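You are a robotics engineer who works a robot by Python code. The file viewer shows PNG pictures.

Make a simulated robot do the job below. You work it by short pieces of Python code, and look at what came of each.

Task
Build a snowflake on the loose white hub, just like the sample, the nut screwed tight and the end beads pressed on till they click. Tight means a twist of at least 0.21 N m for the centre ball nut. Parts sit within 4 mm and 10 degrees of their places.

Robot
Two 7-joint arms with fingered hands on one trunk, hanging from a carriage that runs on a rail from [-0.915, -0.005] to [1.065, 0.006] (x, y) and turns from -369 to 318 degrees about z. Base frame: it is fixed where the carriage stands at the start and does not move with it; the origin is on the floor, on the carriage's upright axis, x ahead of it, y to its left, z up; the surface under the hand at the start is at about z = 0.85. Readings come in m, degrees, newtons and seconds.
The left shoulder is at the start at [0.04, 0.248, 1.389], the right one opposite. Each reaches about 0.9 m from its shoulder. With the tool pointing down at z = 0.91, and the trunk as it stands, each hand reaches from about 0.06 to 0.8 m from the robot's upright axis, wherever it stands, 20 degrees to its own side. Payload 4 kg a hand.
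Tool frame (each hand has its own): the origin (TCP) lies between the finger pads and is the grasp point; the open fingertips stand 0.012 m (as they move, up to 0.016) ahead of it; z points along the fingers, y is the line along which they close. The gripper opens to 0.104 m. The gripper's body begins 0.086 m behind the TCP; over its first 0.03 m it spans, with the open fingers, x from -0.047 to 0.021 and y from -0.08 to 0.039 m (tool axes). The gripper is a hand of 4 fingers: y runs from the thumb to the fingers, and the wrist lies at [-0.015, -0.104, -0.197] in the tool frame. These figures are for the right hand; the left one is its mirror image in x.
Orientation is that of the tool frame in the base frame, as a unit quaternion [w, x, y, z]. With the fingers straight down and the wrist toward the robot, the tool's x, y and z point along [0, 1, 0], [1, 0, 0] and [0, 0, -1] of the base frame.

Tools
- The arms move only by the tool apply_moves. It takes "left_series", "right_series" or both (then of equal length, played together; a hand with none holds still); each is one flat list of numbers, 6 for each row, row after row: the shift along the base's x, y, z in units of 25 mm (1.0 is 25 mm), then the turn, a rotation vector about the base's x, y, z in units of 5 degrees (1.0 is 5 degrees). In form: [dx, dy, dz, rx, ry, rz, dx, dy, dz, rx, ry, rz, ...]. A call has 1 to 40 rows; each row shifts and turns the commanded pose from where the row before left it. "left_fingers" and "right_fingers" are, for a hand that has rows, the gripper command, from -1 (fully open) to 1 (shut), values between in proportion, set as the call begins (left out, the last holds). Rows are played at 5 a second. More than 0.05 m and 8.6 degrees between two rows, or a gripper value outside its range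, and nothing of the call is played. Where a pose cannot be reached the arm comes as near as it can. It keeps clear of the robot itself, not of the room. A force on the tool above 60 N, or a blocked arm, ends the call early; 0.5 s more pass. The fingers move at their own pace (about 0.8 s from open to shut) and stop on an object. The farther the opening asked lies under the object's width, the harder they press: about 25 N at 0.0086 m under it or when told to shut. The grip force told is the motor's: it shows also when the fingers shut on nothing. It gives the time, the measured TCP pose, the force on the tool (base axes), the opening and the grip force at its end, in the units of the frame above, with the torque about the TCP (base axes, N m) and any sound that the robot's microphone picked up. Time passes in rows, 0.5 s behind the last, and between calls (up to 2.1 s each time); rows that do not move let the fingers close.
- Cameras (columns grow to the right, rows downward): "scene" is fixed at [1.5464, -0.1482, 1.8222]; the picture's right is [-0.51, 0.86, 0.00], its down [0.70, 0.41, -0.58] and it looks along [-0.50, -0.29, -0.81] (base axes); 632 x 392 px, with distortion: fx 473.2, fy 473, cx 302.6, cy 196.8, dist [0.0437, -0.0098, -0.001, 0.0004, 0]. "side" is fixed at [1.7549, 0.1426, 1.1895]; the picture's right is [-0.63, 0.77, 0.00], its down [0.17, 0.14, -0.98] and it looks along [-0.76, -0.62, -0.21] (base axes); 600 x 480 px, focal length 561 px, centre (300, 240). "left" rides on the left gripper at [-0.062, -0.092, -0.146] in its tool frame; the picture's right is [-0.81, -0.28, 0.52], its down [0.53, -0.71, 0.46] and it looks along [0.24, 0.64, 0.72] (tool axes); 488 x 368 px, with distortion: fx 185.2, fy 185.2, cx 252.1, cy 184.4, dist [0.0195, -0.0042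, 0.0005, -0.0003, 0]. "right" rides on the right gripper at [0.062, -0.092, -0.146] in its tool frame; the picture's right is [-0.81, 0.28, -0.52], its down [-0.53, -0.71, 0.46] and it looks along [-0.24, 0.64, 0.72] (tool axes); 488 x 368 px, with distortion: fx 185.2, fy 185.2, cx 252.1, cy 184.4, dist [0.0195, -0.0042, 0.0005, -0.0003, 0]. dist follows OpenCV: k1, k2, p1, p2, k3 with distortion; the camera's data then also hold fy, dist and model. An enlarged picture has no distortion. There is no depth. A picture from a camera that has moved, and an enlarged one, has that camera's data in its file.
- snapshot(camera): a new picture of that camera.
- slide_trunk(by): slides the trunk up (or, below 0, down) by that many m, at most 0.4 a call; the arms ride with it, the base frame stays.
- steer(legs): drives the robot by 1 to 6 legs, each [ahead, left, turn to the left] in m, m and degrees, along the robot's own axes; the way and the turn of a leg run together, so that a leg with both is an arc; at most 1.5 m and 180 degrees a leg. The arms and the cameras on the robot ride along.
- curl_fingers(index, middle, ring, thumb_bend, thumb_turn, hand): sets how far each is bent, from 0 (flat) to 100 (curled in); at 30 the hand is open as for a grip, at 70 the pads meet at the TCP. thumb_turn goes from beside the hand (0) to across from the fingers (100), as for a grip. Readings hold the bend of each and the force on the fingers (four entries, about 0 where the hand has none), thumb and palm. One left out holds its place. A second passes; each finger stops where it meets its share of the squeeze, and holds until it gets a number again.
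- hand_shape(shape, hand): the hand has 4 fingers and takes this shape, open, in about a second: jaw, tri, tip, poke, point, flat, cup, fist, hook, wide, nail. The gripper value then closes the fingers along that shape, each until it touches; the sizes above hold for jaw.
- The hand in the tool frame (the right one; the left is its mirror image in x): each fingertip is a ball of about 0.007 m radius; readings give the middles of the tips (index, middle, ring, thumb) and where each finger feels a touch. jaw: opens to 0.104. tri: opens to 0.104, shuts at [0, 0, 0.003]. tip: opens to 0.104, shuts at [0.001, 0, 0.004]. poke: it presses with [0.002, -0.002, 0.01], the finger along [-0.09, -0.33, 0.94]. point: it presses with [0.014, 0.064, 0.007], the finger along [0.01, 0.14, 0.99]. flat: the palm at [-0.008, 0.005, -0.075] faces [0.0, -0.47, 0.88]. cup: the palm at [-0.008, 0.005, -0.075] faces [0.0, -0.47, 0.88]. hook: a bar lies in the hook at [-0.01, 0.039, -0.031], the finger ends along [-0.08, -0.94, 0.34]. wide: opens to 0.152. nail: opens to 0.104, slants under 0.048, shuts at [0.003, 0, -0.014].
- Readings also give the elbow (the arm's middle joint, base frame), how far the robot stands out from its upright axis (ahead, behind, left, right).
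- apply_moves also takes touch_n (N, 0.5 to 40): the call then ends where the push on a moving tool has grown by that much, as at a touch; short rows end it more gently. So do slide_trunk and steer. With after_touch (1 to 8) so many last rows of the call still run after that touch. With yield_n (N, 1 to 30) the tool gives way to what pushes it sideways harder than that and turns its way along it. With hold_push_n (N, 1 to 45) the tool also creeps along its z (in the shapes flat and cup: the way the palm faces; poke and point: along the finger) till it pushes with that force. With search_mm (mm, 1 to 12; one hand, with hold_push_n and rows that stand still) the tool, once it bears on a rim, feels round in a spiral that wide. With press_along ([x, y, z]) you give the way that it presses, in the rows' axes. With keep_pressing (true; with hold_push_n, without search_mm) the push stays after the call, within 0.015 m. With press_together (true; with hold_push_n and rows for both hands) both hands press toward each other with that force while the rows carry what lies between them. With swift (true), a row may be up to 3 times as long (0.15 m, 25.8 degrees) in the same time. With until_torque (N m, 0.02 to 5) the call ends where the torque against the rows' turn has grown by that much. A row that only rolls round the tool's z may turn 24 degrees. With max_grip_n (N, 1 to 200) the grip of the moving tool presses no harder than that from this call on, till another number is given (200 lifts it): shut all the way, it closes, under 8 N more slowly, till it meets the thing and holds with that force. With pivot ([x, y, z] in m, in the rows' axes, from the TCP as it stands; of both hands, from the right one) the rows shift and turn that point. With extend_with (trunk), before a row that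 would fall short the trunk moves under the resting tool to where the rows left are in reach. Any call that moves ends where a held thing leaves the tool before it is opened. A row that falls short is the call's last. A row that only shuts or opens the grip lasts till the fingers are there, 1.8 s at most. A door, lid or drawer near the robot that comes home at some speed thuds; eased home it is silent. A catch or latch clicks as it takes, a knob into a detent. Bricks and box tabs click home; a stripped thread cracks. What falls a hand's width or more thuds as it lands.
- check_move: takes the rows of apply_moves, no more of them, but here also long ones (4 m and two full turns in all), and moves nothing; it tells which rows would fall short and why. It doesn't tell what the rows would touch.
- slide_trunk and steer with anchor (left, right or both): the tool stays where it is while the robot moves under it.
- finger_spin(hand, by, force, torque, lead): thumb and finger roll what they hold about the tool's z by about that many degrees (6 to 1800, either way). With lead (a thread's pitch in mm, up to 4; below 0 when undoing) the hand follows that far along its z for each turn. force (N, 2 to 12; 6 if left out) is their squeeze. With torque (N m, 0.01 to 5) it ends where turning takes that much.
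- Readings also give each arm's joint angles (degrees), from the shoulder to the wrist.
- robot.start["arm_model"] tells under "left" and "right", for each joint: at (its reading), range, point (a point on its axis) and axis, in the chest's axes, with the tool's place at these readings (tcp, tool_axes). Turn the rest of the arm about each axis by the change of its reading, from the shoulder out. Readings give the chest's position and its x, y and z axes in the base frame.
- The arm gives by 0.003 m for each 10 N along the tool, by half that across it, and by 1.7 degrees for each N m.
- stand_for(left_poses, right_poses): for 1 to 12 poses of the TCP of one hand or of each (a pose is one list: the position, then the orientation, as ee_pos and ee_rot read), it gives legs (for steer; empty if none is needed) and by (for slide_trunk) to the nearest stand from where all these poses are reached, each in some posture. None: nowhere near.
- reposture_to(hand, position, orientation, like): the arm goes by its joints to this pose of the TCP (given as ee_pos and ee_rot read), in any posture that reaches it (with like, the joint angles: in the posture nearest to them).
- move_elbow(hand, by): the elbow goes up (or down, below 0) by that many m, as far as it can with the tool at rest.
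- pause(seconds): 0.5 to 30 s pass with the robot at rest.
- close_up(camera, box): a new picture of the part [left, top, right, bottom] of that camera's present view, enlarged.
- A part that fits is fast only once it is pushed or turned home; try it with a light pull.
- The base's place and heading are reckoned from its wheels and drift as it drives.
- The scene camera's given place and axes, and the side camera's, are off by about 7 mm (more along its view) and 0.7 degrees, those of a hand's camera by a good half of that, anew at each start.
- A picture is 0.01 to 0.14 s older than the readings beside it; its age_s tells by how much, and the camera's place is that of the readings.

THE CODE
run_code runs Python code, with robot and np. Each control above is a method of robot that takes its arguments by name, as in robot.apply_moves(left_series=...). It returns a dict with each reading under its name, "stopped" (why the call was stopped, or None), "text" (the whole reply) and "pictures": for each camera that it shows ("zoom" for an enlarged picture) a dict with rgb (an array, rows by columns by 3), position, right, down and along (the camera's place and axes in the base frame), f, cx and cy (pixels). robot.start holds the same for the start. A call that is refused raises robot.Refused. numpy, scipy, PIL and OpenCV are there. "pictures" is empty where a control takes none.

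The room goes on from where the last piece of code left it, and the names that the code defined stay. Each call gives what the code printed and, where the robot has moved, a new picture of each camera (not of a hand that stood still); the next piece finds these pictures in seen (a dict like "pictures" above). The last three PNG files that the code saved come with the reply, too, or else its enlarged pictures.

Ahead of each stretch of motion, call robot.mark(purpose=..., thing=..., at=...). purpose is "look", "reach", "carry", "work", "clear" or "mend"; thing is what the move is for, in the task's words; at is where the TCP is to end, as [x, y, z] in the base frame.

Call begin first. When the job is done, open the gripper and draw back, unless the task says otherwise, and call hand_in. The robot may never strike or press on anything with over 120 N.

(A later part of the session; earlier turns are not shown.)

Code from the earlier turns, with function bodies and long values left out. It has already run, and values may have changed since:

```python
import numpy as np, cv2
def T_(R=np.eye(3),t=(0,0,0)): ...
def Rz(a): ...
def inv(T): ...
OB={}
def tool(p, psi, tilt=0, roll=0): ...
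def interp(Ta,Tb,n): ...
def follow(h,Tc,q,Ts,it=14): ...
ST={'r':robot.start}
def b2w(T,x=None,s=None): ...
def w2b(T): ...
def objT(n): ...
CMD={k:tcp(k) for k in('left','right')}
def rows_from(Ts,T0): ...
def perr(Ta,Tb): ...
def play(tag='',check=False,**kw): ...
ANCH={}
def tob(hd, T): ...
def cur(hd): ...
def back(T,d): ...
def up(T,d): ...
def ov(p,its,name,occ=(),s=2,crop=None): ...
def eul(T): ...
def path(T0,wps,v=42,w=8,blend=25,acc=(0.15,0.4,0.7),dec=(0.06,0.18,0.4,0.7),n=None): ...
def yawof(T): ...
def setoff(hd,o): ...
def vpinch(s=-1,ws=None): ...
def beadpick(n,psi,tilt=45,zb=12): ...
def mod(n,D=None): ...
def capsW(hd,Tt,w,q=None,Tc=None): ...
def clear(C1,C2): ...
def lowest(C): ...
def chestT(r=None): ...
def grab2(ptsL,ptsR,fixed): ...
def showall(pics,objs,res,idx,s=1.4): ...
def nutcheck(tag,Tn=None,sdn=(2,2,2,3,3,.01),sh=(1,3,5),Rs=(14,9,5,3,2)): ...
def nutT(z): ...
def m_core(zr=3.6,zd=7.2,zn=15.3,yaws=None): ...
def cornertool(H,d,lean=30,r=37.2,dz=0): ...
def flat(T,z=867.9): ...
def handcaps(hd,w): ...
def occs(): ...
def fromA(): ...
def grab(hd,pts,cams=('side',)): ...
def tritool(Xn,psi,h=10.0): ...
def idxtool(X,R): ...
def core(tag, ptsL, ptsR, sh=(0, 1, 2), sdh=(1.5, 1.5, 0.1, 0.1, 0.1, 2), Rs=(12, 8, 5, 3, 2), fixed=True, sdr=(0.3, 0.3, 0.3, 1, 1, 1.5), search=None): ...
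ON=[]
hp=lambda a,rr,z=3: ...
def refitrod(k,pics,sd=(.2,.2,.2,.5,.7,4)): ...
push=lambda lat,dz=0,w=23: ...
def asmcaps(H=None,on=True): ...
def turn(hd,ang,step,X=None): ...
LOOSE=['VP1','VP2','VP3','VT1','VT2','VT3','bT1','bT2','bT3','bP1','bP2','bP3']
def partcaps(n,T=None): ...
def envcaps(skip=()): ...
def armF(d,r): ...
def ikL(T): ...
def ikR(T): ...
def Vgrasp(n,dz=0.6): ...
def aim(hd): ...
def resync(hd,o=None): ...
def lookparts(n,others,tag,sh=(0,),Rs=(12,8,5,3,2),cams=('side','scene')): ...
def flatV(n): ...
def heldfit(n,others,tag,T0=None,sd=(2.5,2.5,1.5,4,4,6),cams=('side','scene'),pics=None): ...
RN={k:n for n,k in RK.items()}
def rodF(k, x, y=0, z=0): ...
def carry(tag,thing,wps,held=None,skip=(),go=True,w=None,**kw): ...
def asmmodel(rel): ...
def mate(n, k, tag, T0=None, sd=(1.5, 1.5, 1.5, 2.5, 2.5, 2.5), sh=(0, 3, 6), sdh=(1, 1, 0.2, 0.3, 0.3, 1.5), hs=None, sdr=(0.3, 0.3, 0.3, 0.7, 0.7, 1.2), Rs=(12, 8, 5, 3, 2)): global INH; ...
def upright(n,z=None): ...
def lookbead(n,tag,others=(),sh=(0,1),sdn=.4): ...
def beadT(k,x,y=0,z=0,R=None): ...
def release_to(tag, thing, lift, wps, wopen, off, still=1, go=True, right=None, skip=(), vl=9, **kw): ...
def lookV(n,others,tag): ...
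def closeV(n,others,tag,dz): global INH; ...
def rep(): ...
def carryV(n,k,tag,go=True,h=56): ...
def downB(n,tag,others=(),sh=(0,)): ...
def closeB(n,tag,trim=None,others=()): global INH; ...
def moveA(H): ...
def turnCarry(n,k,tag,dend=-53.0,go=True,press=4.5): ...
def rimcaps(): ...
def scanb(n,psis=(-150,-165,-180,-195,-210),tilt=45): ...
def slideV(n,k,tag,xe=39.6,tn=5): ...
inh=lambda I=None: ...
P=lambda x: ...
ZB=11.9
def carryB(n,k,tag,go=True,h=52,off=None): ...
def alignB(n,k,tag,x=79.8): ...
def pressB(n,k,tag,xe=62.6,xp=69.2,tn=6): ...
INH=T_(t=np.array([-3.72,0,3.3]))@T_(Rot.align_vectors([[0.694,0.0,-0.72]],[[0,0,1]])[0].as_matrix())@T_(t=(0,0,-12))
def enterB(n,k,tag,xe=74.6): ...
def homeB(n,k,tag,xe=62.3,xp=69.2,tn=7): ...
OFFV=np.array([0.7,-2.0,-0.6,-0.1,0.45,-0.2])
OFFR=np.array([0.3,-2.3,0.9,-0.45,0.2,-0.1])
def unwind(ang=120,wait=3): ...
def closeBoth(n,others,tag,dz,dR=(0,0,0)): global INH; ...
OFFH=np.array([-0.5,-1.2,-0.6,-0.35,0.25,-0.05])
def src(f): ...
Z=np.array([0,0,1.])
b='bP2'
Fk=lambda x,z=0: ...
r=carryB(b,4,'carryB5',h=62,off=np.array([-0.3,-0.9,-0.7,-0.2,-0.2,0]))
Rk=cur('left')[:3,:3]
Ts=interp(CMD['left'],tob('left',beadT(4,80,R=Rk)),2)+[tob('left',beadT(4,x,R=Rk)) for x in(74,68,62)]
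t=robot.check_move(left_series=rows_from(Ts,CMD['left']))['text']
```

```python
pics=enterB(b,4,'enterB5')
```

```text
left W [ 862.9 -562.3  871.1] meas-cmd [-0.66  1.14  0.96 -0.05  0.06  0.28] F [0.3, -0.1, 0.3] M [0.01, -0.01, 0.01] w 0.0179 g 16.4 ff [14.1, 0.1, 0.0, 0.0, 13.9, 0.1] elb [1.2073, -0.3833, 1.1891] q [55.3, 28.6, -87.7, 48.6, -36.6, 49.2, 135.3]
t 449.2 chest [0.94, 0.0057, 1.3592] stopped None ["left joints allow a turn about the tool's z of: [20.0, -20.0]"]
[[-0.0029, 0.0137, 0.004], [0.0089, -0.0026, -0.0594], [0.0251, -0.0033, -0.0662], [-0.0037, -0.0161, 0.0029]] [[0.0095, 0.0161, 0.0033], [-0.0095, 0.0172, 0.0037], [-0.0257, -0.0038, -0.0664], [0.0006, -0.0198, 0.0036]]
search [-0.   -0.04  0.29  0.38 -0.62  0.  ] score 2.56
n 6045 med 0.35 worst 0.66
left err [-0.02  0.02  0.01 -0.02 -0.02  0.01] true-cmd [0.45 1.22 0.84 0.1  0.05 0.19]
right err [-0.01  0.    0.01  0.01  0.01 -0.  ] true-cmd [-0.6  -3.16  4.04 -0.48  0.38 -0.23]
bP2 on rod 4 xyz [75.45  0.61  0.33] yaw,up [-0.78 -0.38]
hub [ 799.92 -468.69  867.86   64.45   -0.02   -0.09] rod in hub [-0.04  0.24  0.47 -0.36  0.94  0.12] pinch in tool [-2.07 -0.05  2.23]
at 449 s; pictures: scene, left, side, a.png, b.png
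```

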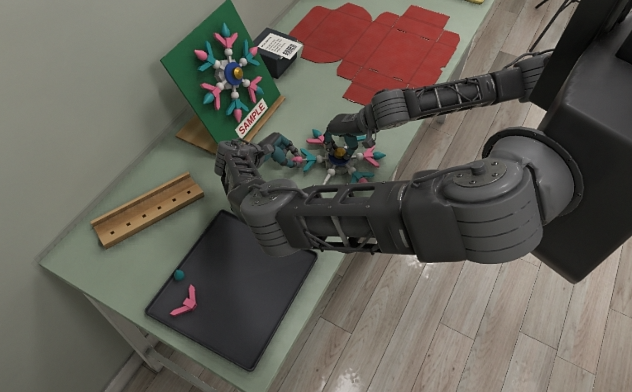

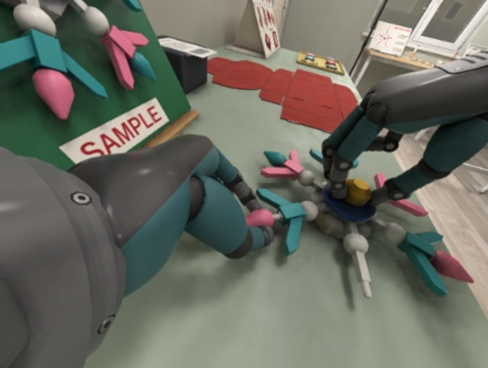

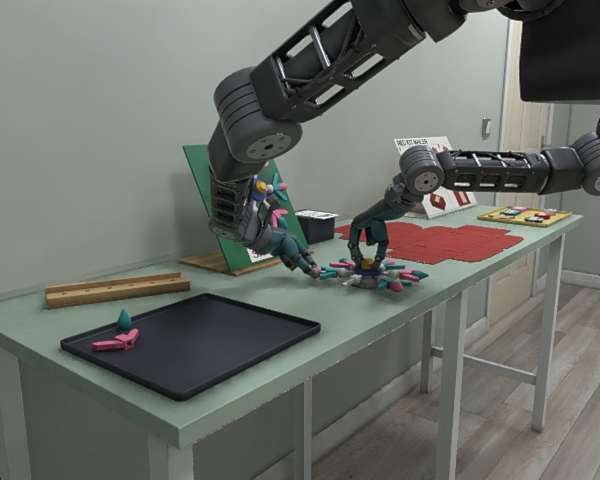

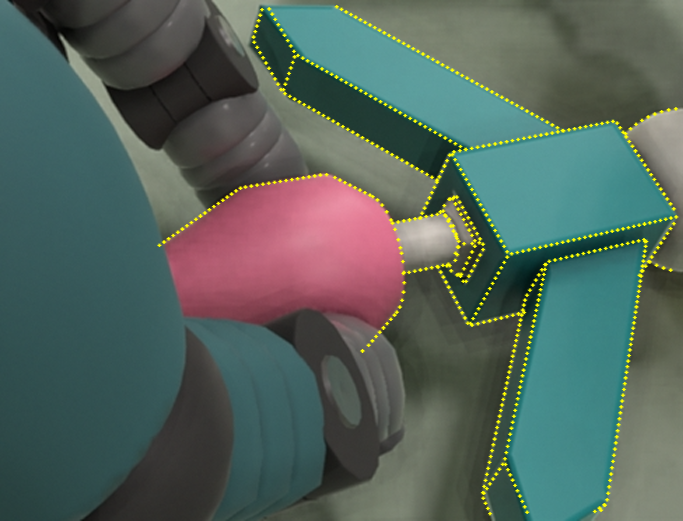

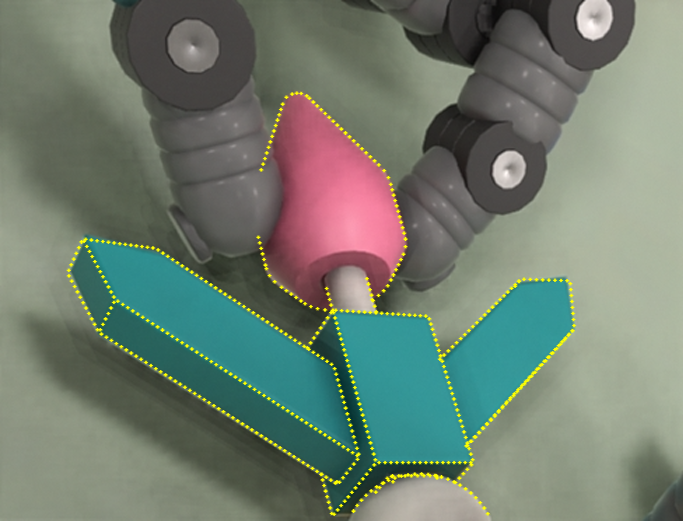

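```python
pics=homeB(b,4,'homeB5')
```

```text
left W [ 857.8 -554.9  871.7] meas-cmd [-1.96  3.66  1.7   0.19 -0.19 -0.03] F [-1.3, 1.8, 3.3] M [0.0, 0.0, 0.02] w 0.0179 g 15.7 ff [14.3, 0.1, 0.0, 0.0, 13.7, 0.0] elb [1.214, -0.3848, 1.191] q [55.5, 29.5, -88.6, 51.8, -37.4, 46.7, 137.2]
t 451.7 chest [0.9397, 0.0058, 1.3592] stopped None ["left joints allow a turn about the tool's z of: [20.0, -20.0]", 'heard: snap']
right W [ 799.9 -468.2  894.2] meas-cmd [-0.67 -1.18  3.35 -0.31  0.15 -0.21] F [1.2, 0.9, 5.8] M [0.01, -0.02, 0.02] w 0.0219 g 16.0 ff [9.6, 8.8, 0.0, 0.1, 16.3, 0.0] elb [0.5531, -0.1022, 1.1055] q [34.0, 20.5, -68.6, 97.1, 8.3, -69.5, 56.9]
t 451.7 chest [0.9397, 0.0058, 1.3592] stopped None ["left joints allow a turn about the tool's z of: [20.0, -20.0]", 'heard: snap']
along rod -2.88 [-2.14  1.98  2.83] [[-0.0029, 0.0137, 0.004], [0.0089, -0.0026, -0.0594], [0.0251, -0.0033, -0.0662], [-0.0037, -0.0161, 0.0029]]
search [ 0.24  0.51 -0.01  0.04 -0.02 -0.62] score 2.16
search [ 0.21 -0.26 -0.19 -0.45 -0.96  0.  ] score 2.73
n 5916 med 0.33 worst 0.58
left err [-0.42  0.3  -0.6   0.07  0.03  0.04] true-cmd [-1.63  3.29  1.02  0.35 -0.36 -0.23]
right err [-0.17 -0.46 -0.52  0.11 -0.12  0.1 ] true-cmd [-0.66 -3.07  3.91 -0.55  0.45 -0.19]
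bP2 on rod 4 xyz [66.43  0.25  0.41] yaw,up [0.61 0.75]
hub [ 799.47 -468.34  867.9    63.74   -0.08    0.08] rod in hub [-0.13  0.17  0.32  0.09  0.71  0.2 ] pinch in tool [-2.66 -0.07  2.33]
at 452 s; pictures: scene, left, side, a.png, b.png, c.png
```

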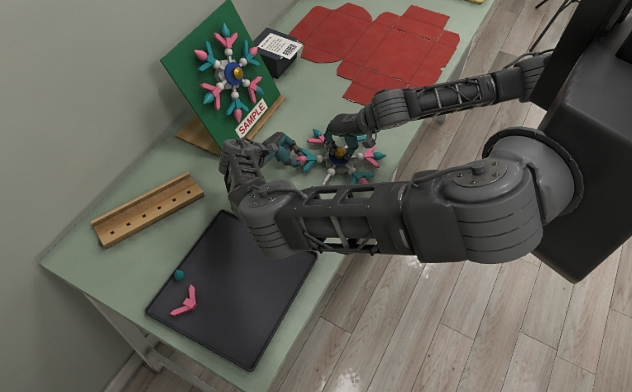

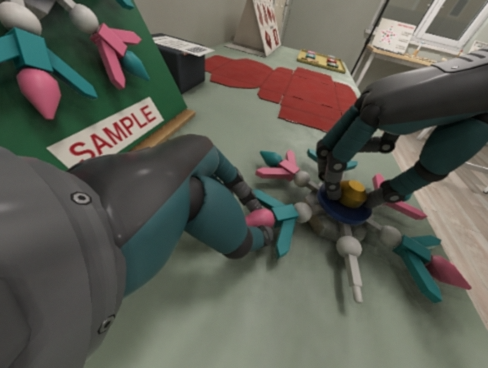

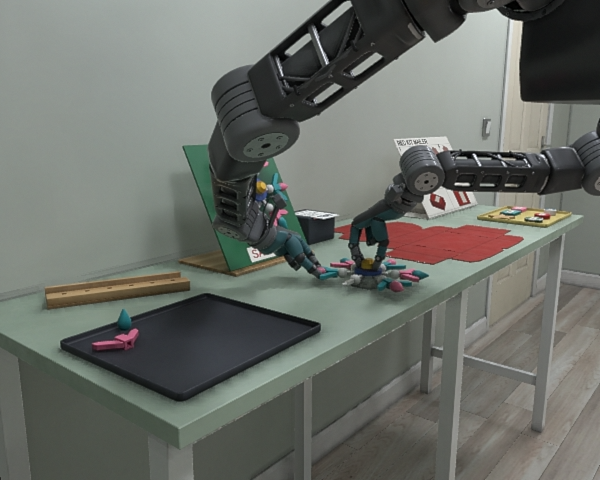

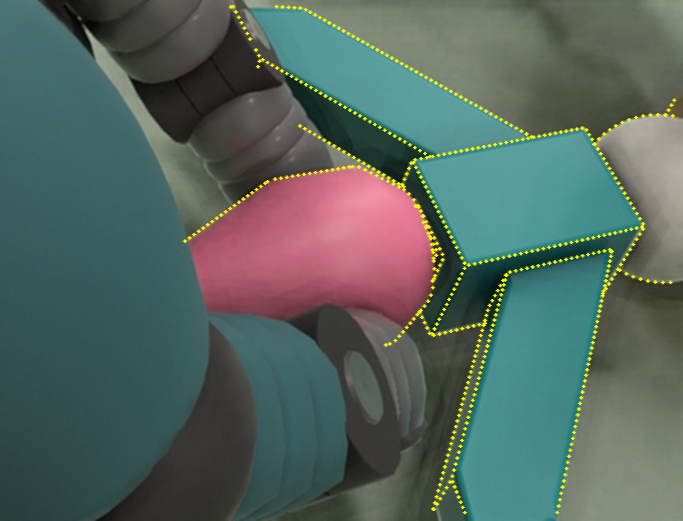

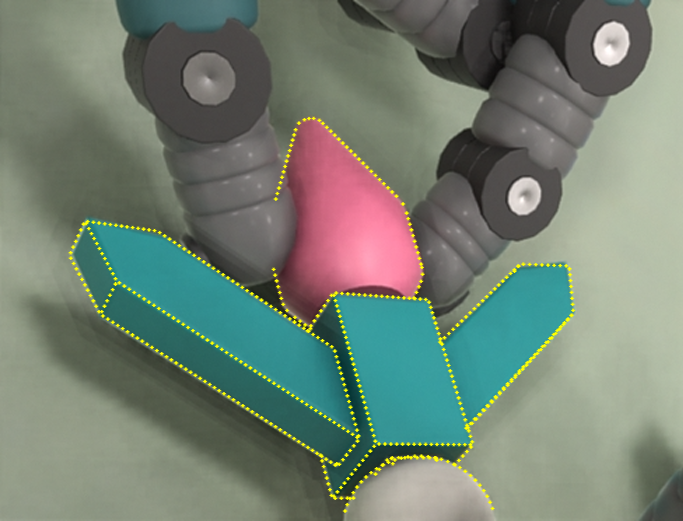

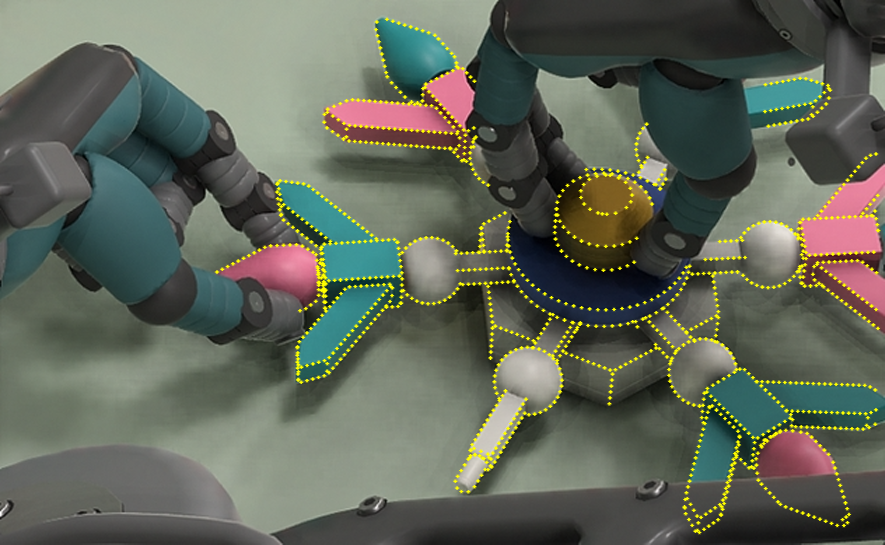

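```python
ON.append('bP2');n='VP1';u=w2b(objT(RN[4]))[:3,0]
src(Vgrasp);print(eul(objT(n)),eul(objT('bT1')),OFFV)
G=Vgrasp(n,0.9);print('psi',yawof(G@T_(Rz(90))),clear(capsW('left',G,25),envcaps([n])),clear(capsW('left',G,25),rimcaps()))
TsL=release_to('toV6','pink V piece',[u*9+Z*9,u*28+Z*50],[up(back(G,20),38),back(G,20),G],25,OFFV,go=False)
o=follow('left',chestT(),ST['r']['left_joint angles'],TsL)
for p in o[::2]: print('   ',np.round(p[0]).astype(int),round(float(p[1]),2),int(p[2]))
```

```text
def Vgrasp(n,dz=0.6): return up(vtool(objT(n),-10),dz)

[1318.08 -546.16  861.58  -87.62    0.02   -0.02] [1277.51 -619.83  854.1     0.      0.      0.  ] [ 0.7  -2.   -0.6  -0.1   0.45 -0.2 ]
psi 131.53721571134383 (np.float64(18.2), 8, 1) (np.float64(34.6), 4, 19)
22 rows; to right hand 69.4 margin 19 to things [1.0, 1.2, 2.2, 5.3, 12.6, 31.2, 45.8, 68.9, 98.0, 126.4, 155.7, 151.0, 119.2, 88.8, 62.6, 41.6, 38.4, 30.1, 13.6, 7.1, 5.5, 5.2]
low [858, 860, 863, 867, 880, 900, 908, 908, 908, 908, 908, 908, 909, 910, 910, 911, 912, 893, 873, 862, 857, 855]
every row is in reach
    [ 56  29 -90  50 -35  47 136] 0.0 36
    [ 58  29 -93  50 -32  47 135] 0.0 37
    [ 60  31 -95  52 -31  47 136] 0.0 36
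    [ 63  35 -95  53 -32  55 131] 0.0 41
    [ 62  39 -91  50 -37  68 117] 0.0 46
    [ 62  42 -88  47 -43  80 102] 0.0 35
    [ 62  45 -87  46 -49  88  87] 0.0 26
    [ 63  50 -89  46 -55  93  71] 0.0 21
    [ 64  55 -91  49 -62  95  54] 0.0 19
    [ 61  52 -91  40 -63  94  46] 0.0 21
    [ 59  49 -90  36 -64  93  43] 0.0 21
at 452 s; pictures: scene, side
```

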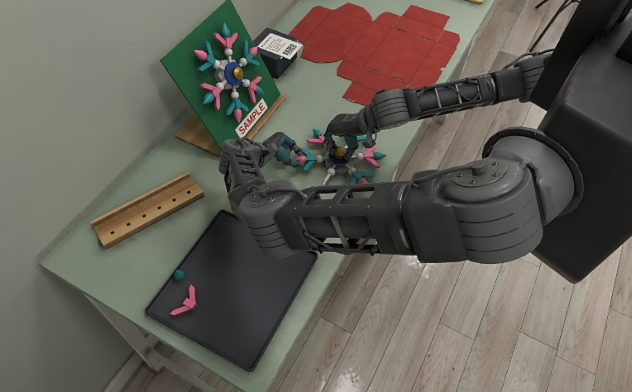

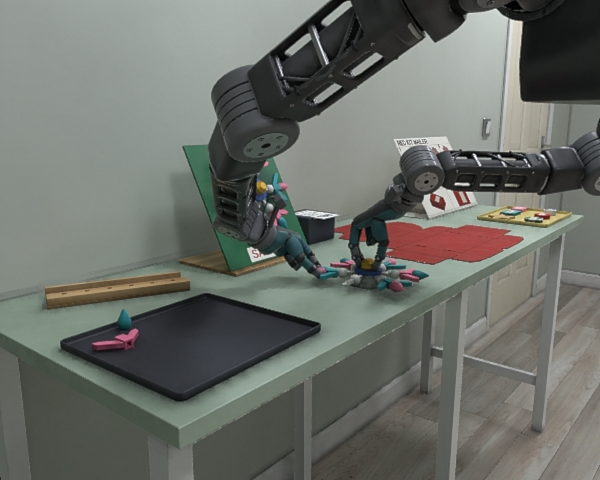

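```python
r=release_to('toV6','pink V piece',[u*9+Z*9,u*28+Z*50],[up(back(G,20),38),back(G,20),G],25,OFFV)
pics=lookV(n,['bT1'],'atV6')
```

```text
22 rows; to right hand 69.4 margin 19 to things [1.0, 1.2, 2.2, 5.3, 12.6, 31.2, 45.8, 68.9, 98.0, 126.4, 155.7, 151.0, 119.2, 88.8, 62.6, 41.6, 38.4, 30.1, 13.6, 7.1, 5.5, 5.2]
low [858, 860, 863, 867, 880, 900, 908, 908, 908, 908, 908, 908, 909, 910, 910, 911, 912, 893, 873, 862, 857, 855]
every row is in reach
left W [1296.  -568.   867.5] meas-cmd [ 0.75  0.69  0.07 -0.18 -0.14  0.22] F [-0.3, 0.1, -0.5] M [0.01, 0.06, 0.05] w 0.0266 g 0.0 ff [0.1, 0.0, 0.1, 0.1, 0.0, 0.1] elb [1.315, -0.3709, 1.2358] q [58.9, 49.6, -91.1, 37.0, -62.9, 92.4, 43.7]
t 457.0 chest [0.94, 0.0057, 1.3592] stopped None ["left joints allow a turn about the tool's z of: [240.0, -90.0]"]
n 1265 med 0.43 worst 0.61
left err [-0.07  1.55  1.02  0.12 -0.21  0.26] true-cmd [ 0.63 -0.45  0.42  0.02  0.24  0.06]
VP1 [1318.17 -546.1   861.59  -87.63   -0.01   -0.04] moved [ 0.1   0.05  0.01 -0.02  0.02 -0.01]
tips (along wing, across, up) [[-1.3, -20.4, 2.4], [-1.0, 19.1, 3.6]]
at 457 s; pictures: scene, left, side, a.png, b.png
```

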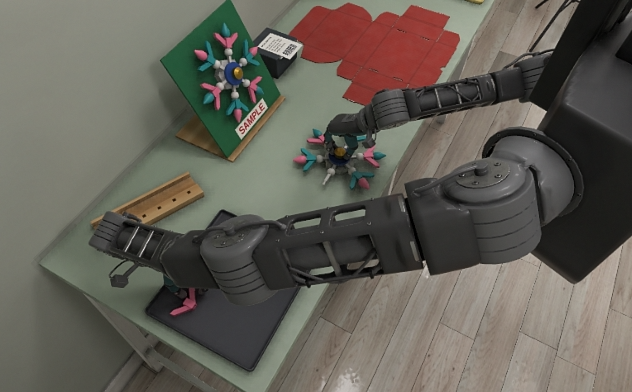

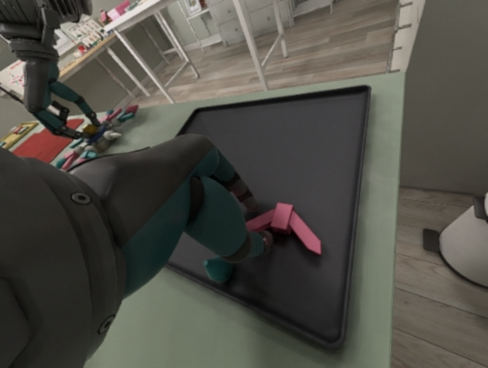

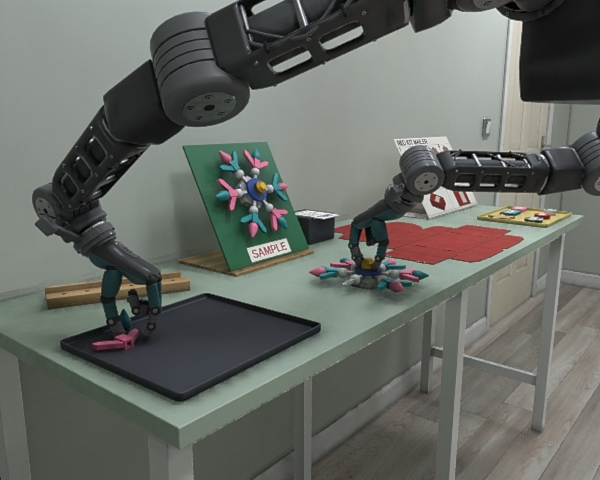

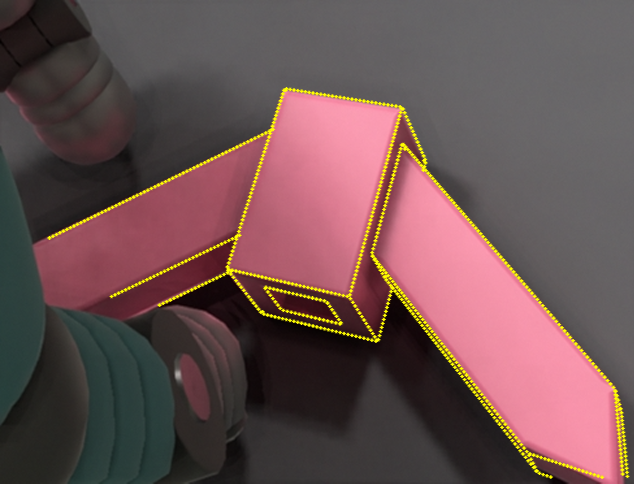

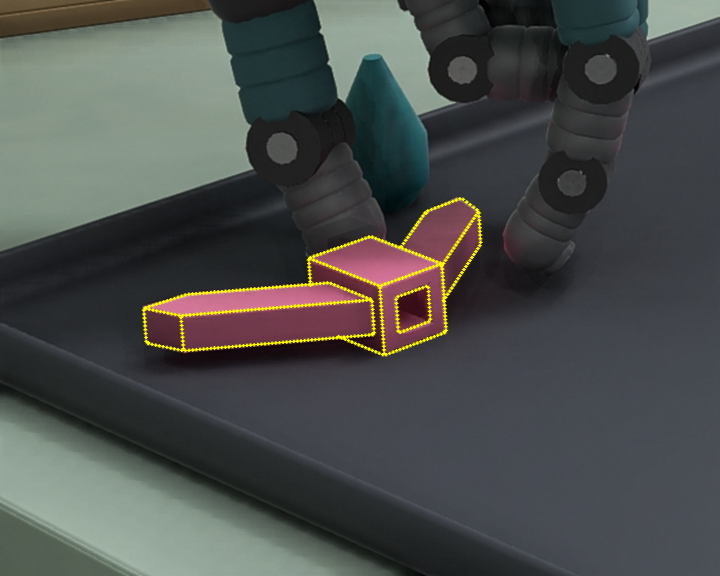

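```python
print(vpinch())
dz=min(0,max(-2.2,vpinch()[2]-3.0-0.1));print(dz)
robot.mark(purpose='reach',thing='pink V piece',at=(up(CMD['left'],dz)[:3,3]/1000).round(4).tolist())
pics=closeV(n,['bT1'],'closeV6',dz);print(inh())
core('coreV6',[],[hp(300,70),hp(0,0)],sh=None,search=(1,1,.1,.1,.1,2),Rs=(14,9,5,3,2));rep()
TsL=carryV(n,5,'carryV6',go=False)
```

```text
[ 22.7839 -23.0091   0.9   ]
-2.2
left W [1296.1 -567.2  865.8] meas-cmd [ 0.85  1.49  0.57 -0.11  0.01  0.23] F [0.0, -0.4, 0.1] M [0.04, 0.0, 0.0] w 0.0066 g 12.0 ff [1.0, 0.1, 0.0, 0.1, 1.1, 0.0] elb [1.3161, -0.371, 1.2327] q [58.7, 49.2, -91.1, 36.2, -62.8, 92.4, 43.3]
t 458.1 chest [0.94, 0.0057, 1.3592] stopped None ["left joints allow a turn about the tool's z of: [240.0, -90.0]"]
[[-0.001, 0.0101, 0.0047], [0.0092, -0.0041, -0.0476], [0.0249, -0.0072, -0.055], [0.0003, -0.0141, 0.0027]] [[-0.0012, 0.0041, 0.0051], None, None, [0.0002, -0.0075, 0.0032]]
search [ 0.38  0.49  0.63 -1.12  0.24 -4.13] score 2.36
n 1192 med 0.34 worst 0.41
left err [ 1.13 -0.24  0.18 -0.13 -0.12  0.09] true-cmd [ 1.76 -0.69  0.61 -0.11  0.12  0.15]
VP1 [1320.72 -548.18  861.82  -91.03    0.41   -0.01] moved [ 2.55 -2.07  0.22  0.41  0.01 -3.4 ]
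pinch point in tool [ 1.13 -1.11  3.13]
[ 3.55  1.54  0.19 -3.77  0.41 -0.34]
search [-0.58 -0.05 -0.   -0.02  0.02  0.45] score 2.35
n 3945 med 0.35 worst 0.4
right err [-0.09 -0.19  0.39 -0.13 -0.03 -0.11] true-cmd [-0.75 -3.25  4.3  -0.67  0.43 -0.3 ]
hub [ 799.25 -468.93  867.83   64.33   -0.02   -0.06] nut [ 0.1  -0.03 15.09] tips {0: [0.8, 0.8], 1: [-0.3, 0.8], 2: [-0.3, 0.5], 3: [-0.3, 0.4], 4: [0.3, -0.2], 5: [-1.0, 0.1]}
  VT3 arm 0 r,side,up [63.1  0.5 -0.5] yaw,up [2.4 0.9] roll -0.1
  bP3 arm 0 r,side,up [89.2  0.9  0.3] yaw,up [0.7 0.5] tip [123.2   1.3   0.6]
  VP2 arm 1 r,side,up [63.6 -0.  -0.1] yaw,up [0.6 0.5] roll -0.0
  bT2 arm 1 r,side,up [89.3 -0.2  0.3] yaw,up [0.5 0.4] tip [123.3   0.1   0.6]
  VT2 arm 2 r,side,up [63.  -0.2 -0.2] yaw,up [0.7 0.3] roll -0.0
  bP1 arm 2 r,side,up [89.3 -0.5  0.3] yaw,up [0.1 0.5] tip [123.2  -0.4   0.6]
  VP3 arm 3 r,side,up [63.   0.4 -0.3] yaw,up [0.1 0.5] roll -0.1
  bT3 arm 3 r,side,up [88.9 -0.1  0.1] yaw,up [0.2 0.3] tip [122.9   0.    0.3]
  VT1 arm 4 r,side,up [63.3  0.3 -0.4] yaw,up [1.1 0.3] roll -0.0
  bP2 arm 4 r,side,up [89.3  0.5  0.1] yaw,up [0.5 0. ] tip [123.3   0.7   0.1]
19 rows; to right hand 61.1 margin 0 to things [21.7, 27.4, 38.8, 48.8, 61.3, 78.5, 99.9, 123.8, 148.8, 170.7, 161.6, 138.1, 108.6, 79.8, 50.6, 24.1, 11.7, 4.7, 2.3]
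z [871, 887, 914, 920, 920, 919, 919, 918, 917, 917, 916, 916, 915, 915, 911, 890, 877, 876, 876]
every row is in reach
at 458 s; pictures: scene, left, side, a.png
```

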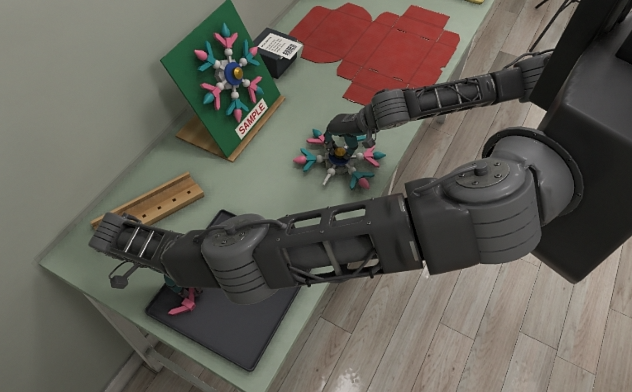

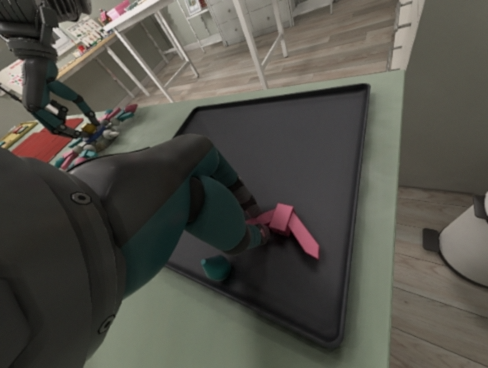

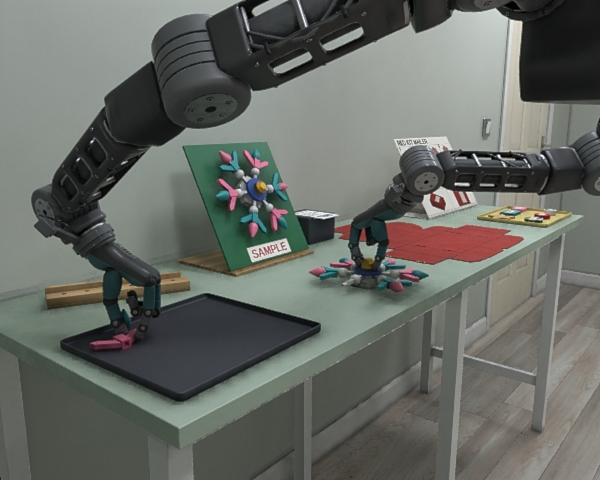

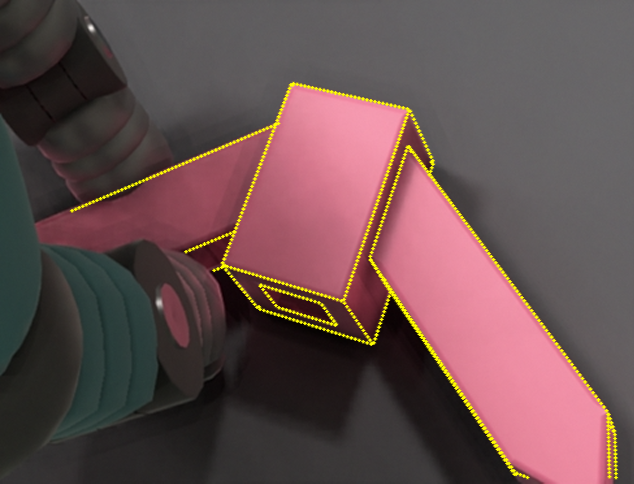

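```python
rr=robot.snapshot(camera='left');print({k:v for k,v in rr.items() if k.startswith('left') and any(s in k for s in('force','open','finger','touch'))})
print(rr['text'][:200])
q0=ST['r']['left_joint angles'];Tc=chestT();H0=objT('hub')
def seq(d,psiB):
    D=T_(t=H0[:3,3])@T_(Rz(d-(yawof(H0)+300-360)))@T_(t=-H0[:3,3])
    F=lambda x,z=0:D@rodF(5,x,0,z);Vp=lambda x,z=0:w2b(F(x,z)@inv(INH))
    Fk=lambda x,z=0:w2b(tool(F(x+12,z)[:3,3],d-90,-45));G=beadpick('bT1',psiB,45,ZB)
    return [up(CMD['left'],56),Vp(114,38),Vp(83.5),Vp(40),Vp(54,46),w2b(up(G,64)),w2b(G),w2b(up(G,62)),Fk(114,36),Fk(84),Fk(62),Fk(90,50)]
for d in(4.3,-10,-25):
  for psiB in(-165,-185):
    W=seq(d,psiB);t=robot.check_move(left_series=rows_from(W,CMD['left']))['text'].split('\n')[0];print(d,psiB,t[:300])
    q=q0;prev=CMD['left'];out=[]
    for T in W:
        o=follow('left',Tc,q,interp(prev,T,12));q=o[-1][0];prev=T;out.append((np.round(q).astype(int).tolist(),int(min(p[2] for p in o))))
    print('    ',out[3],out[6],out[10])
```

```text
{}
taken
4.3 -165 left hand would fall short: row 9, 10, 11, 12 (row 9: the arm would meet the robot's body; short by 0.054 m and 16.0 degrees; another posture of the arm reaches the last pose; with extend_with the robot looks for a place from which the rows are in reach)
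     ([-2, -2, -7, 102, -162, 68, 162], 1) ([-20, 44, 7, 89, -94, 26, 73], 44) ([-20, -23, 12, 109, -153, 46, 172], 0)
4.3 -185 left hand would fall short: row 9, 10, 11, 12 (row 9: the arm would meet the robot's body; short by 0.042 m and 14.0 degrees; another posture of the arm reaches the last pose; with extend_with the robot looks for a place from which the rows are in reach)
     ([-2, -2, -7, 102, -162, 68, 162], 1) ([-13, 47, 7, 78, -72, 46, 41], 49) ([-13, 26, -27, 109, -1, -31, 80], 34)
-10 -165 left hand would fall short: row 9, 10, 11, 12 (row 9: the arm would meet the robot's body; short by 0.009 m and 3.0 degrees; another posture of the arm reaches the last pose; with extend_with the robot looks for a place from which the rows are in reach)
     ([7, 9, -14, 94, -146, 69, 155], 16) ([-20, 45, 6, 89, -93, 25, 73], 44) ([-10, -17, 13, 102, -144, 57, 171], 0)
-10 -185 left hand would fall short: row 9, 10, 11, 12 (row 9: the arm would meet the robot's body; short by 0.008 m and 2.0 degrees; another posture of the arm reaches the last pose; with extend_with the robot looks for a place from which the rows are in reach)
     ([7, 9, -14, 94, -146, 69, 155], 16) ([-13, 48, 6, 78, -71, 45, 41], 47) ([5, 42, -42, 102, 24, -22, 72], 42)
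-25 -165 every row is in reach
     ([35, 33, -55, 83, -110, 51, 157], 14) ([-21, 49, 4, 89, -90, 22, 73], 41) ([50, 50, -94, 90, 46, -1, 73], 46)
-25 -185 every row is in reach
     ([35, 33, -55, 83, -110, 51, 157], 14) ([-14, 52, 1, 78, -65, 42, 39], 45) ([50, 50, -95, 90, 43, -1, 76], 47)
at 458 s; pictures: scene, side
```

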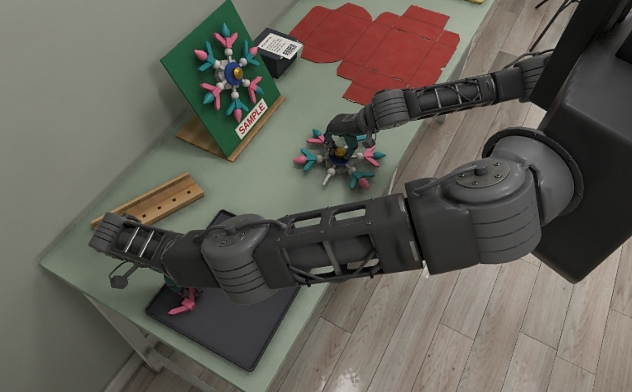

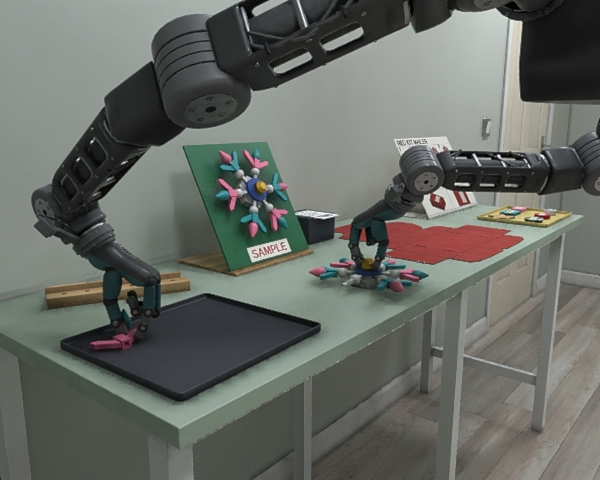

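```python
R0=cur('right');X0=objT('nut')[:3,3];qR=ST['r']['right_joint angles']
for d in(-20,-25,-30,-35,-40,-50):
    ang=d-(yawof(H0)+300-360);D=T_(t=X0)@T_(Rz(ang))@T_(t=-X0)
    TR=interp(CMD['right'],w2b(D@R0),8);oR=follow('right',Tc,qR,TR);CR=capsW('right',TR[-1],29,oR[-1][0],Tc)
    W=seq(d,-175);t=robot.check_move(left_series=rows_from(W,CMD['left']),right_series=rows_from([TR[-1]]*len(W),CMD['right']))['text'].split('\n')[0]
    q=q0;prev=CMD['left'];out=[]
    for T in W:
        o=follow('left',Tc,q,interp(prev,T,12));q=o[-1][0];prev=T;out.append(clear(capsW('left',T,20,q,Tc),CR)[0].item())
    print(d,out,int(oR[-1][2]),t[:200])
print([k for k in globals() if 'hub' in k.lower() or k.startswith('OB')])
```

```text
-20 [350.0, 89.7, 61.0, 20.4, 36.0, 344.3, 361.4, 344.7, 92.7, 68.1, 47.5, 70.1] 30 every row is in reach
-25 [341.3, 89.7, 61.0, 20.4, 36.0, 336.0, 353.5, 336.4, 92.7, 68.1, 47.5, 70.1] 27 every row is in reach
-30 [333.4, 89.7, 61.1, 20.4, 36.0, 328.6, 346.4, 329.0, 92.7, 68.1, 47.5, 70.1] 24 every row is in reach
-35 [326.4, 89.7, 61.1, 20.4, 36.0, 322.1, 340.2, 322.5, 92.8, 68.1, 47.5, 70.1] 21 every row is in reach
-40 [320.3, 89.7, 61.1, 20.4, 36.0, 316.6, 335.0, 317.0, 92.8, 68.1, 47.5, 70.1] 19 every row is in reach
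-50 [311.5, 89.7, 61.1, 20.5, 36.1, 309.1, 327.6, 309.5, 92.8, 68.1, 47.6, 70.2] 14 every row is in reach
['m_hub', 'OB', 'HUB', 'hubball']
at 458 s; pictures: scene, side
```

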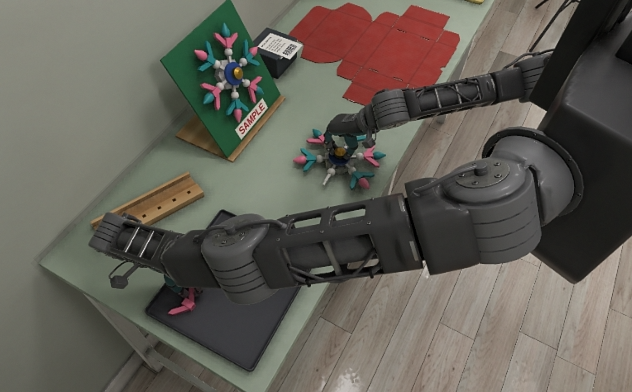

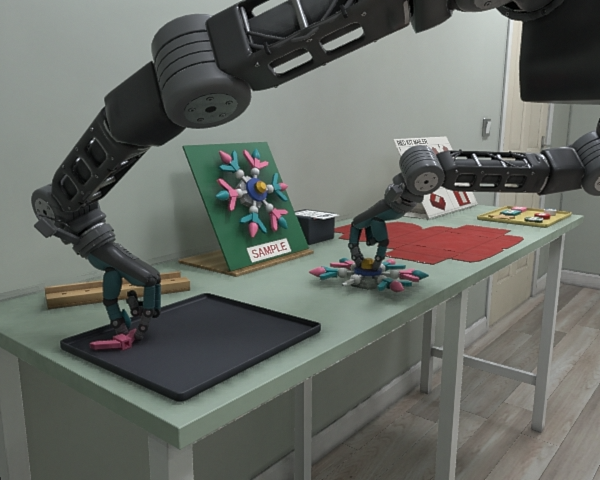

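```python
pics=heldfit(n,['bT1'],'heldV6');INH=inv(cur('left'))@objT(n);print(inh(),OFFR,OFFH,perr(cur('right'),b2w(CMD['right'])))
ov(pics[0],[(objT(n),mod(n))],'a.png',occs(),1.3)
def turnCarry2(n,k,tag,dend,go=True,press=4.5,rows=20,gap=84.5):
    save={m:np.array(OB[m]).copy() for m in OB};AL,AR=ANCH['left'],ANCH['right']
    H0=objT('hub');ang=(dend-(yawof(H0)+60*k)+180)%360-180;R0=cur('right');X0=objT('nut')[:3,3];o0=perr(R0,b2w(CMD['right']));TsR=[];Hs=[]
    for f in(.4,.8,1): setoff('right',o0+(OFFR-o0)*f*np.array([0,0,1,0,0,0]));TsR.append(tob('right',R0));Hs.append(H0)
    o1=o0.copy();o1[2]=OFFR[2];m=11;sp=np.ones(m);sp[:2]=(.25,.65);sp[-3:]=(.7,.35,.1)
    for f in np.cumsum(sp)/sp.sum():
        D=T_(t=X0)@T_(Rz(ang*f))@T_(t=-X0);setoff('right',o1+(OFFR-o1)*f);TsR.append(tob('right',D@R0));Hs.append(D@H0)
    TsR+=[up(TsR[-1],-press*f) for f in(.4,.8,1)];TsR+=[TsR[-1]]*(rows-len(TsR));Hs+=[Hs[-1]]*(rows-len(Hs))
    moveA(Hs[-1]);setoff('left',OFFH);T0=cur('left')
    wps=[up(T0,56),rodF(k,116,0,42)@inv(INH),rodF(k,99,0,1)@inv(INH),rodF(k,gap)@inv(INH)]
    TsL=path(CMD['left'],[tob('left',T) for T in wps],blend=25,n=rows)
    Tc=chestT();oL=follow('left',Tc,ST['r']['left_joint angles'],TsL);oR=follow('right',Tc,ST['r']['right_joint angles'],TsR)
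    print('ang',round(ang,1),len(TsR),'hands',min(clear(capsW('left',a,11,p[0],Tc),capsW('right',b,29,q[0],Tc))[0].item() for a,b,p,q in zip(TsL,TsR,oL,oR)),'things',[clear(capsW('left',b2w(T),11)+partcaps(n,b2w(T)@INH),asmcaps(H)+envcaps([n]))[0].item() for T,H in zip(TsL,Hs)])
    print('right',np.round(oR[-1][0]),int(oR[-1][2]),'left',np.round(oL[-1][0]),int(oL[-1][2]),'steps',np.linalg.norm(np.diff([T[:3,3] for T in[CMD['left']]+TsL],axis=0),axis=1).round(),'zR',[round(T[2,3],1) for T in [CMD['right']]+TsR])
    t=robot.check_move(left_series=rows_from(TsL,CMD['left']),right_series=rows_from(TsR,CMD['right']))['text'];print(t.split('\n')[0])
    if not go or 'every row is in reach' not in t:
        OB.update(save);ANCH['left'],ANCH['right']=AL,AR;return
    robot.mark(purpose='carry',thing=('teal' if n[1]=='T' else 'pink')+' V piece',at=(TsL[-1][:3,3]/1000).round(4).tolist())
    r=play(tag,left=TsL,right=TsR);LOOSE.remove(n);setoff('right',OFFR+[0,0,press*0.6,0,0,0]);print(r['right_fingertips'],r.get('right_touch'));return r
turnCarry2(n,5,'carryV6',-42,go=False)
```

```text
search [-0.12 -0.07  0.19 -0.36 -0.66 -0.08] score 2.75
n 1201 med 0.32 worst 0.46
left err [-0.01  0.01 -0.06 -0.1  -0.07  0.04] true-cmd [ 1.74 -0.68  0.55 -0.21  0.05  0.19]
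VP1 [1320.71 -548.17  861.78  -90.98    0.31    0.  ] moved [-0.01  0.   -0.03 -0.1  -0.01  0.05]
[ 3.56  1.56  0.23 -3.76  0.41 -0.4 ] [ 0.3  -2.3   0.9  -0.45  0.2  -0.1 ] [-0.5  -1.2  -0.6  -0.35  0.25 -0.05] [-0.7    -3.1447  4.3819 -0.7104  0.3902 -0.2789]
ang -46.3 20 hands 62.1 things [21.1, 26.0, 33.6, 40.6, 46.5, 46.0, 60.2, 83.4, 110.1, 138.7, 151.9, 130.3, 108.9, 88.0, 66.6, 38.3, 19.6, 9.8, 4.1, 2.2]
right [ 21.  -1. -53.  85. -21. -95.  81.] 20 left [ 58.  31. -83.  62. -72.  50. 124.] 47 steps [ 5. 13. 22. 29. 31. 31. 31. 31. 31. 31. 31. 31. 31. 31. 31. 30. 22. 12.  6.  2.] zR [np.float64(891.2), np.float64(892.6), np.float64(894.0), np.float64(894.7), np.float64(894.7), np.float64(894.7), np.float64(894.7), np.float64(894.7), np.float64(894.7), np.float64(894.7), np.float64(894.7), np.float64(894.7), np.float64(894.7), np.float64(894.7), np.float64(894.7), np.float64(892.9), np.float64(891.1), np.float64(890.2), np.float64(890.2), np.float64(890.2), np.float64(890.2)]
every row is in reach
at 458 s; pictures: scene, side, a.png
```

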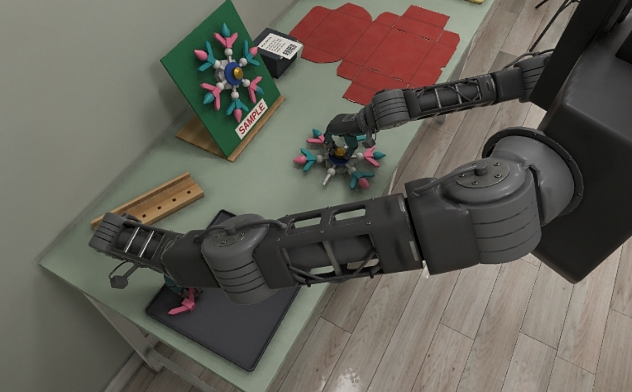

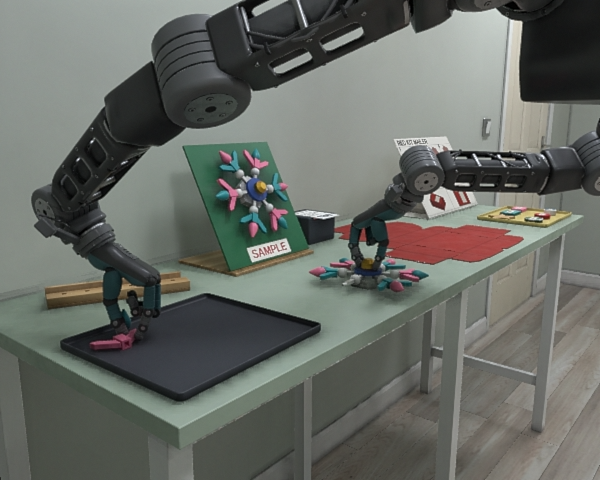

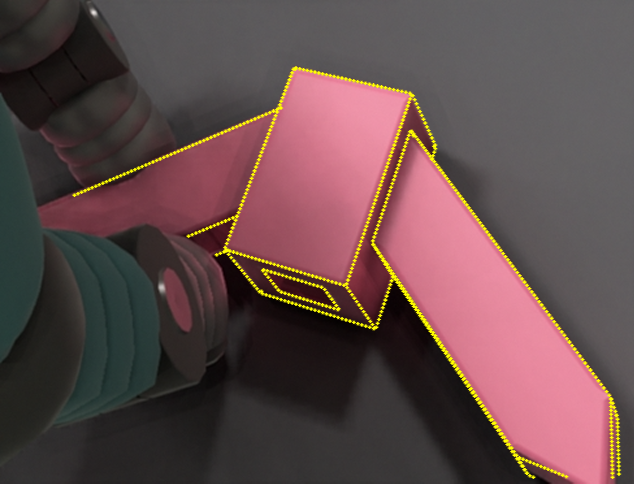

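```python
r=turnCarry2(n,5,'carryV6',-42,gap=85.5)
pics=mate(n,5,'preV6',hs=(1.5,1.5,.1,.2,.2,3),Rs=(18,12,8,5,3,2),sh=(0,3,7),sd=(1.5,1.5,1.5,2.5,2.5,4));print(inh())
```

```text
ang -46.3 20 hands 63.0 things [21.1, 26.0, 33.5, 40.6, 46.4, 45.9, 60.0, 83.1, 109.8, 138.2, 152.3, 130.7, 109.3, 88.4, 67.2, 39.0, 20.3, 10.8, 5.1, 3.2]
right [ 21.  -1. -53.  85. -21. -95.  81.] 20 left [ 58.  31. -83.  62. -71.  50. 124.] 47 steps [ 5. 13. 22. 29. 31. 31. 31. 31. 31. 31. 31. 31. 31. 31. 31. 30. 22. 12.  6.  2.] zR [np.float64(891.2), np.float64(892.6), np.float64(894.0), np.float64(894.7), np.float64(894.7), np.float64(894.7), np.float64(894.7), np.float64(894.7), np.float64(894.7), np.float64(894.7), np.float64(894.7), np.float64(894.7), np.float64(894.7), np.float64(894.7), np.float64(894.7), np.float64(892.9), np.float64(891.1), np.float64(890.2), np.float64(890.2), np.float64(890.2), np.float64(890.2)]
every row is in reach
left W [ 878.6 -571.7  877.1] meas-cmd [-0.62  0.94  0.55 -0.01 -0.01  0.16] F [0.0, -0.5, -0.1] M [-0.03, 0.0, 0.04] w 0.0066 g 16.1 ff [14.5, 0.0, 0.0, 0.0, 14.5, 0.1] elb [1.216, -0.4056, 1.2289] q [63.9, 31.1, -94.1, 62.2, -62.1, 46.0, 121.9]
right W [ 798.4 -470.4  894.8] meas-cmd [-0.07 -2.55  4.97 -0.11  0.32 -0.05] F [-0.3, 0.5, 5.9] M [-0.02, -0.03, 0.02] w 0.0222 g 16.3 ff [9.1, 7.6, 0.0, 0.1, 16.8, 0.0] elb [0.6453, -0.1195, 1.0819] q [29.5, 3.8, -62.3, 84.9, -10.1, -97.5, 89.4]
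t 462.8 chest [0.9396, 0.0059, 1.3607] stopped None ["left joints allow a turn about the tool's z of: [40.0, -20.0]", "right joints allow a turn about the tool's z of: [40.0, -220.0]"]
[[0.0086, 0.0169, 0.0036], [-0.0095, 0.0172, 0.0037], [-0.0257, -0.0038, -0.0664], [0.0003, -0.0196, 0.0024]] [[0.0067, 0.013, 0.0051], [-0.0073, 0.0129, 0.0021], None, [0.0009, -0.0162, 0.0041]]
search [-1.53 -0.11  0.   -0.01  0.04 -1.09] score 1.9
search [-0.52 -0.83  0.1   0.94 -3.1   0.04] score 2.52
n 6225 med 0.34 worst 0.7
left err [-0.13  0.12 -0.28  0.05 -0.02  0.02] true-cmd [ 0.26  0.63 -0.21 -0.2  -0.07  0.09]
right err [ 0.01 -0.1  -0.1   0.18  0.14 -0.01] true-cmd [-1.42 -2.65  4.93 -0.31  0.52  0.1 ]
VP1 on rod 5 xyz, yaw pitch roll [84.85  4.2  -0.21  1.14 -3.51  0.94]
hub [ 797.88 -469.53  867.86   16.95   -0.04   -0.04] rod in hub [-0.28  0.42  0.1  -0.88 -0.08 -0.38] pinch in tool [ 1.32 -0.32  2.57]
[ 3.16  0.81 -0.37 -3.69 -2.97  0.29]
at 463 s; pictures: scene, right, left, side, a.png, b.png, c.png
```

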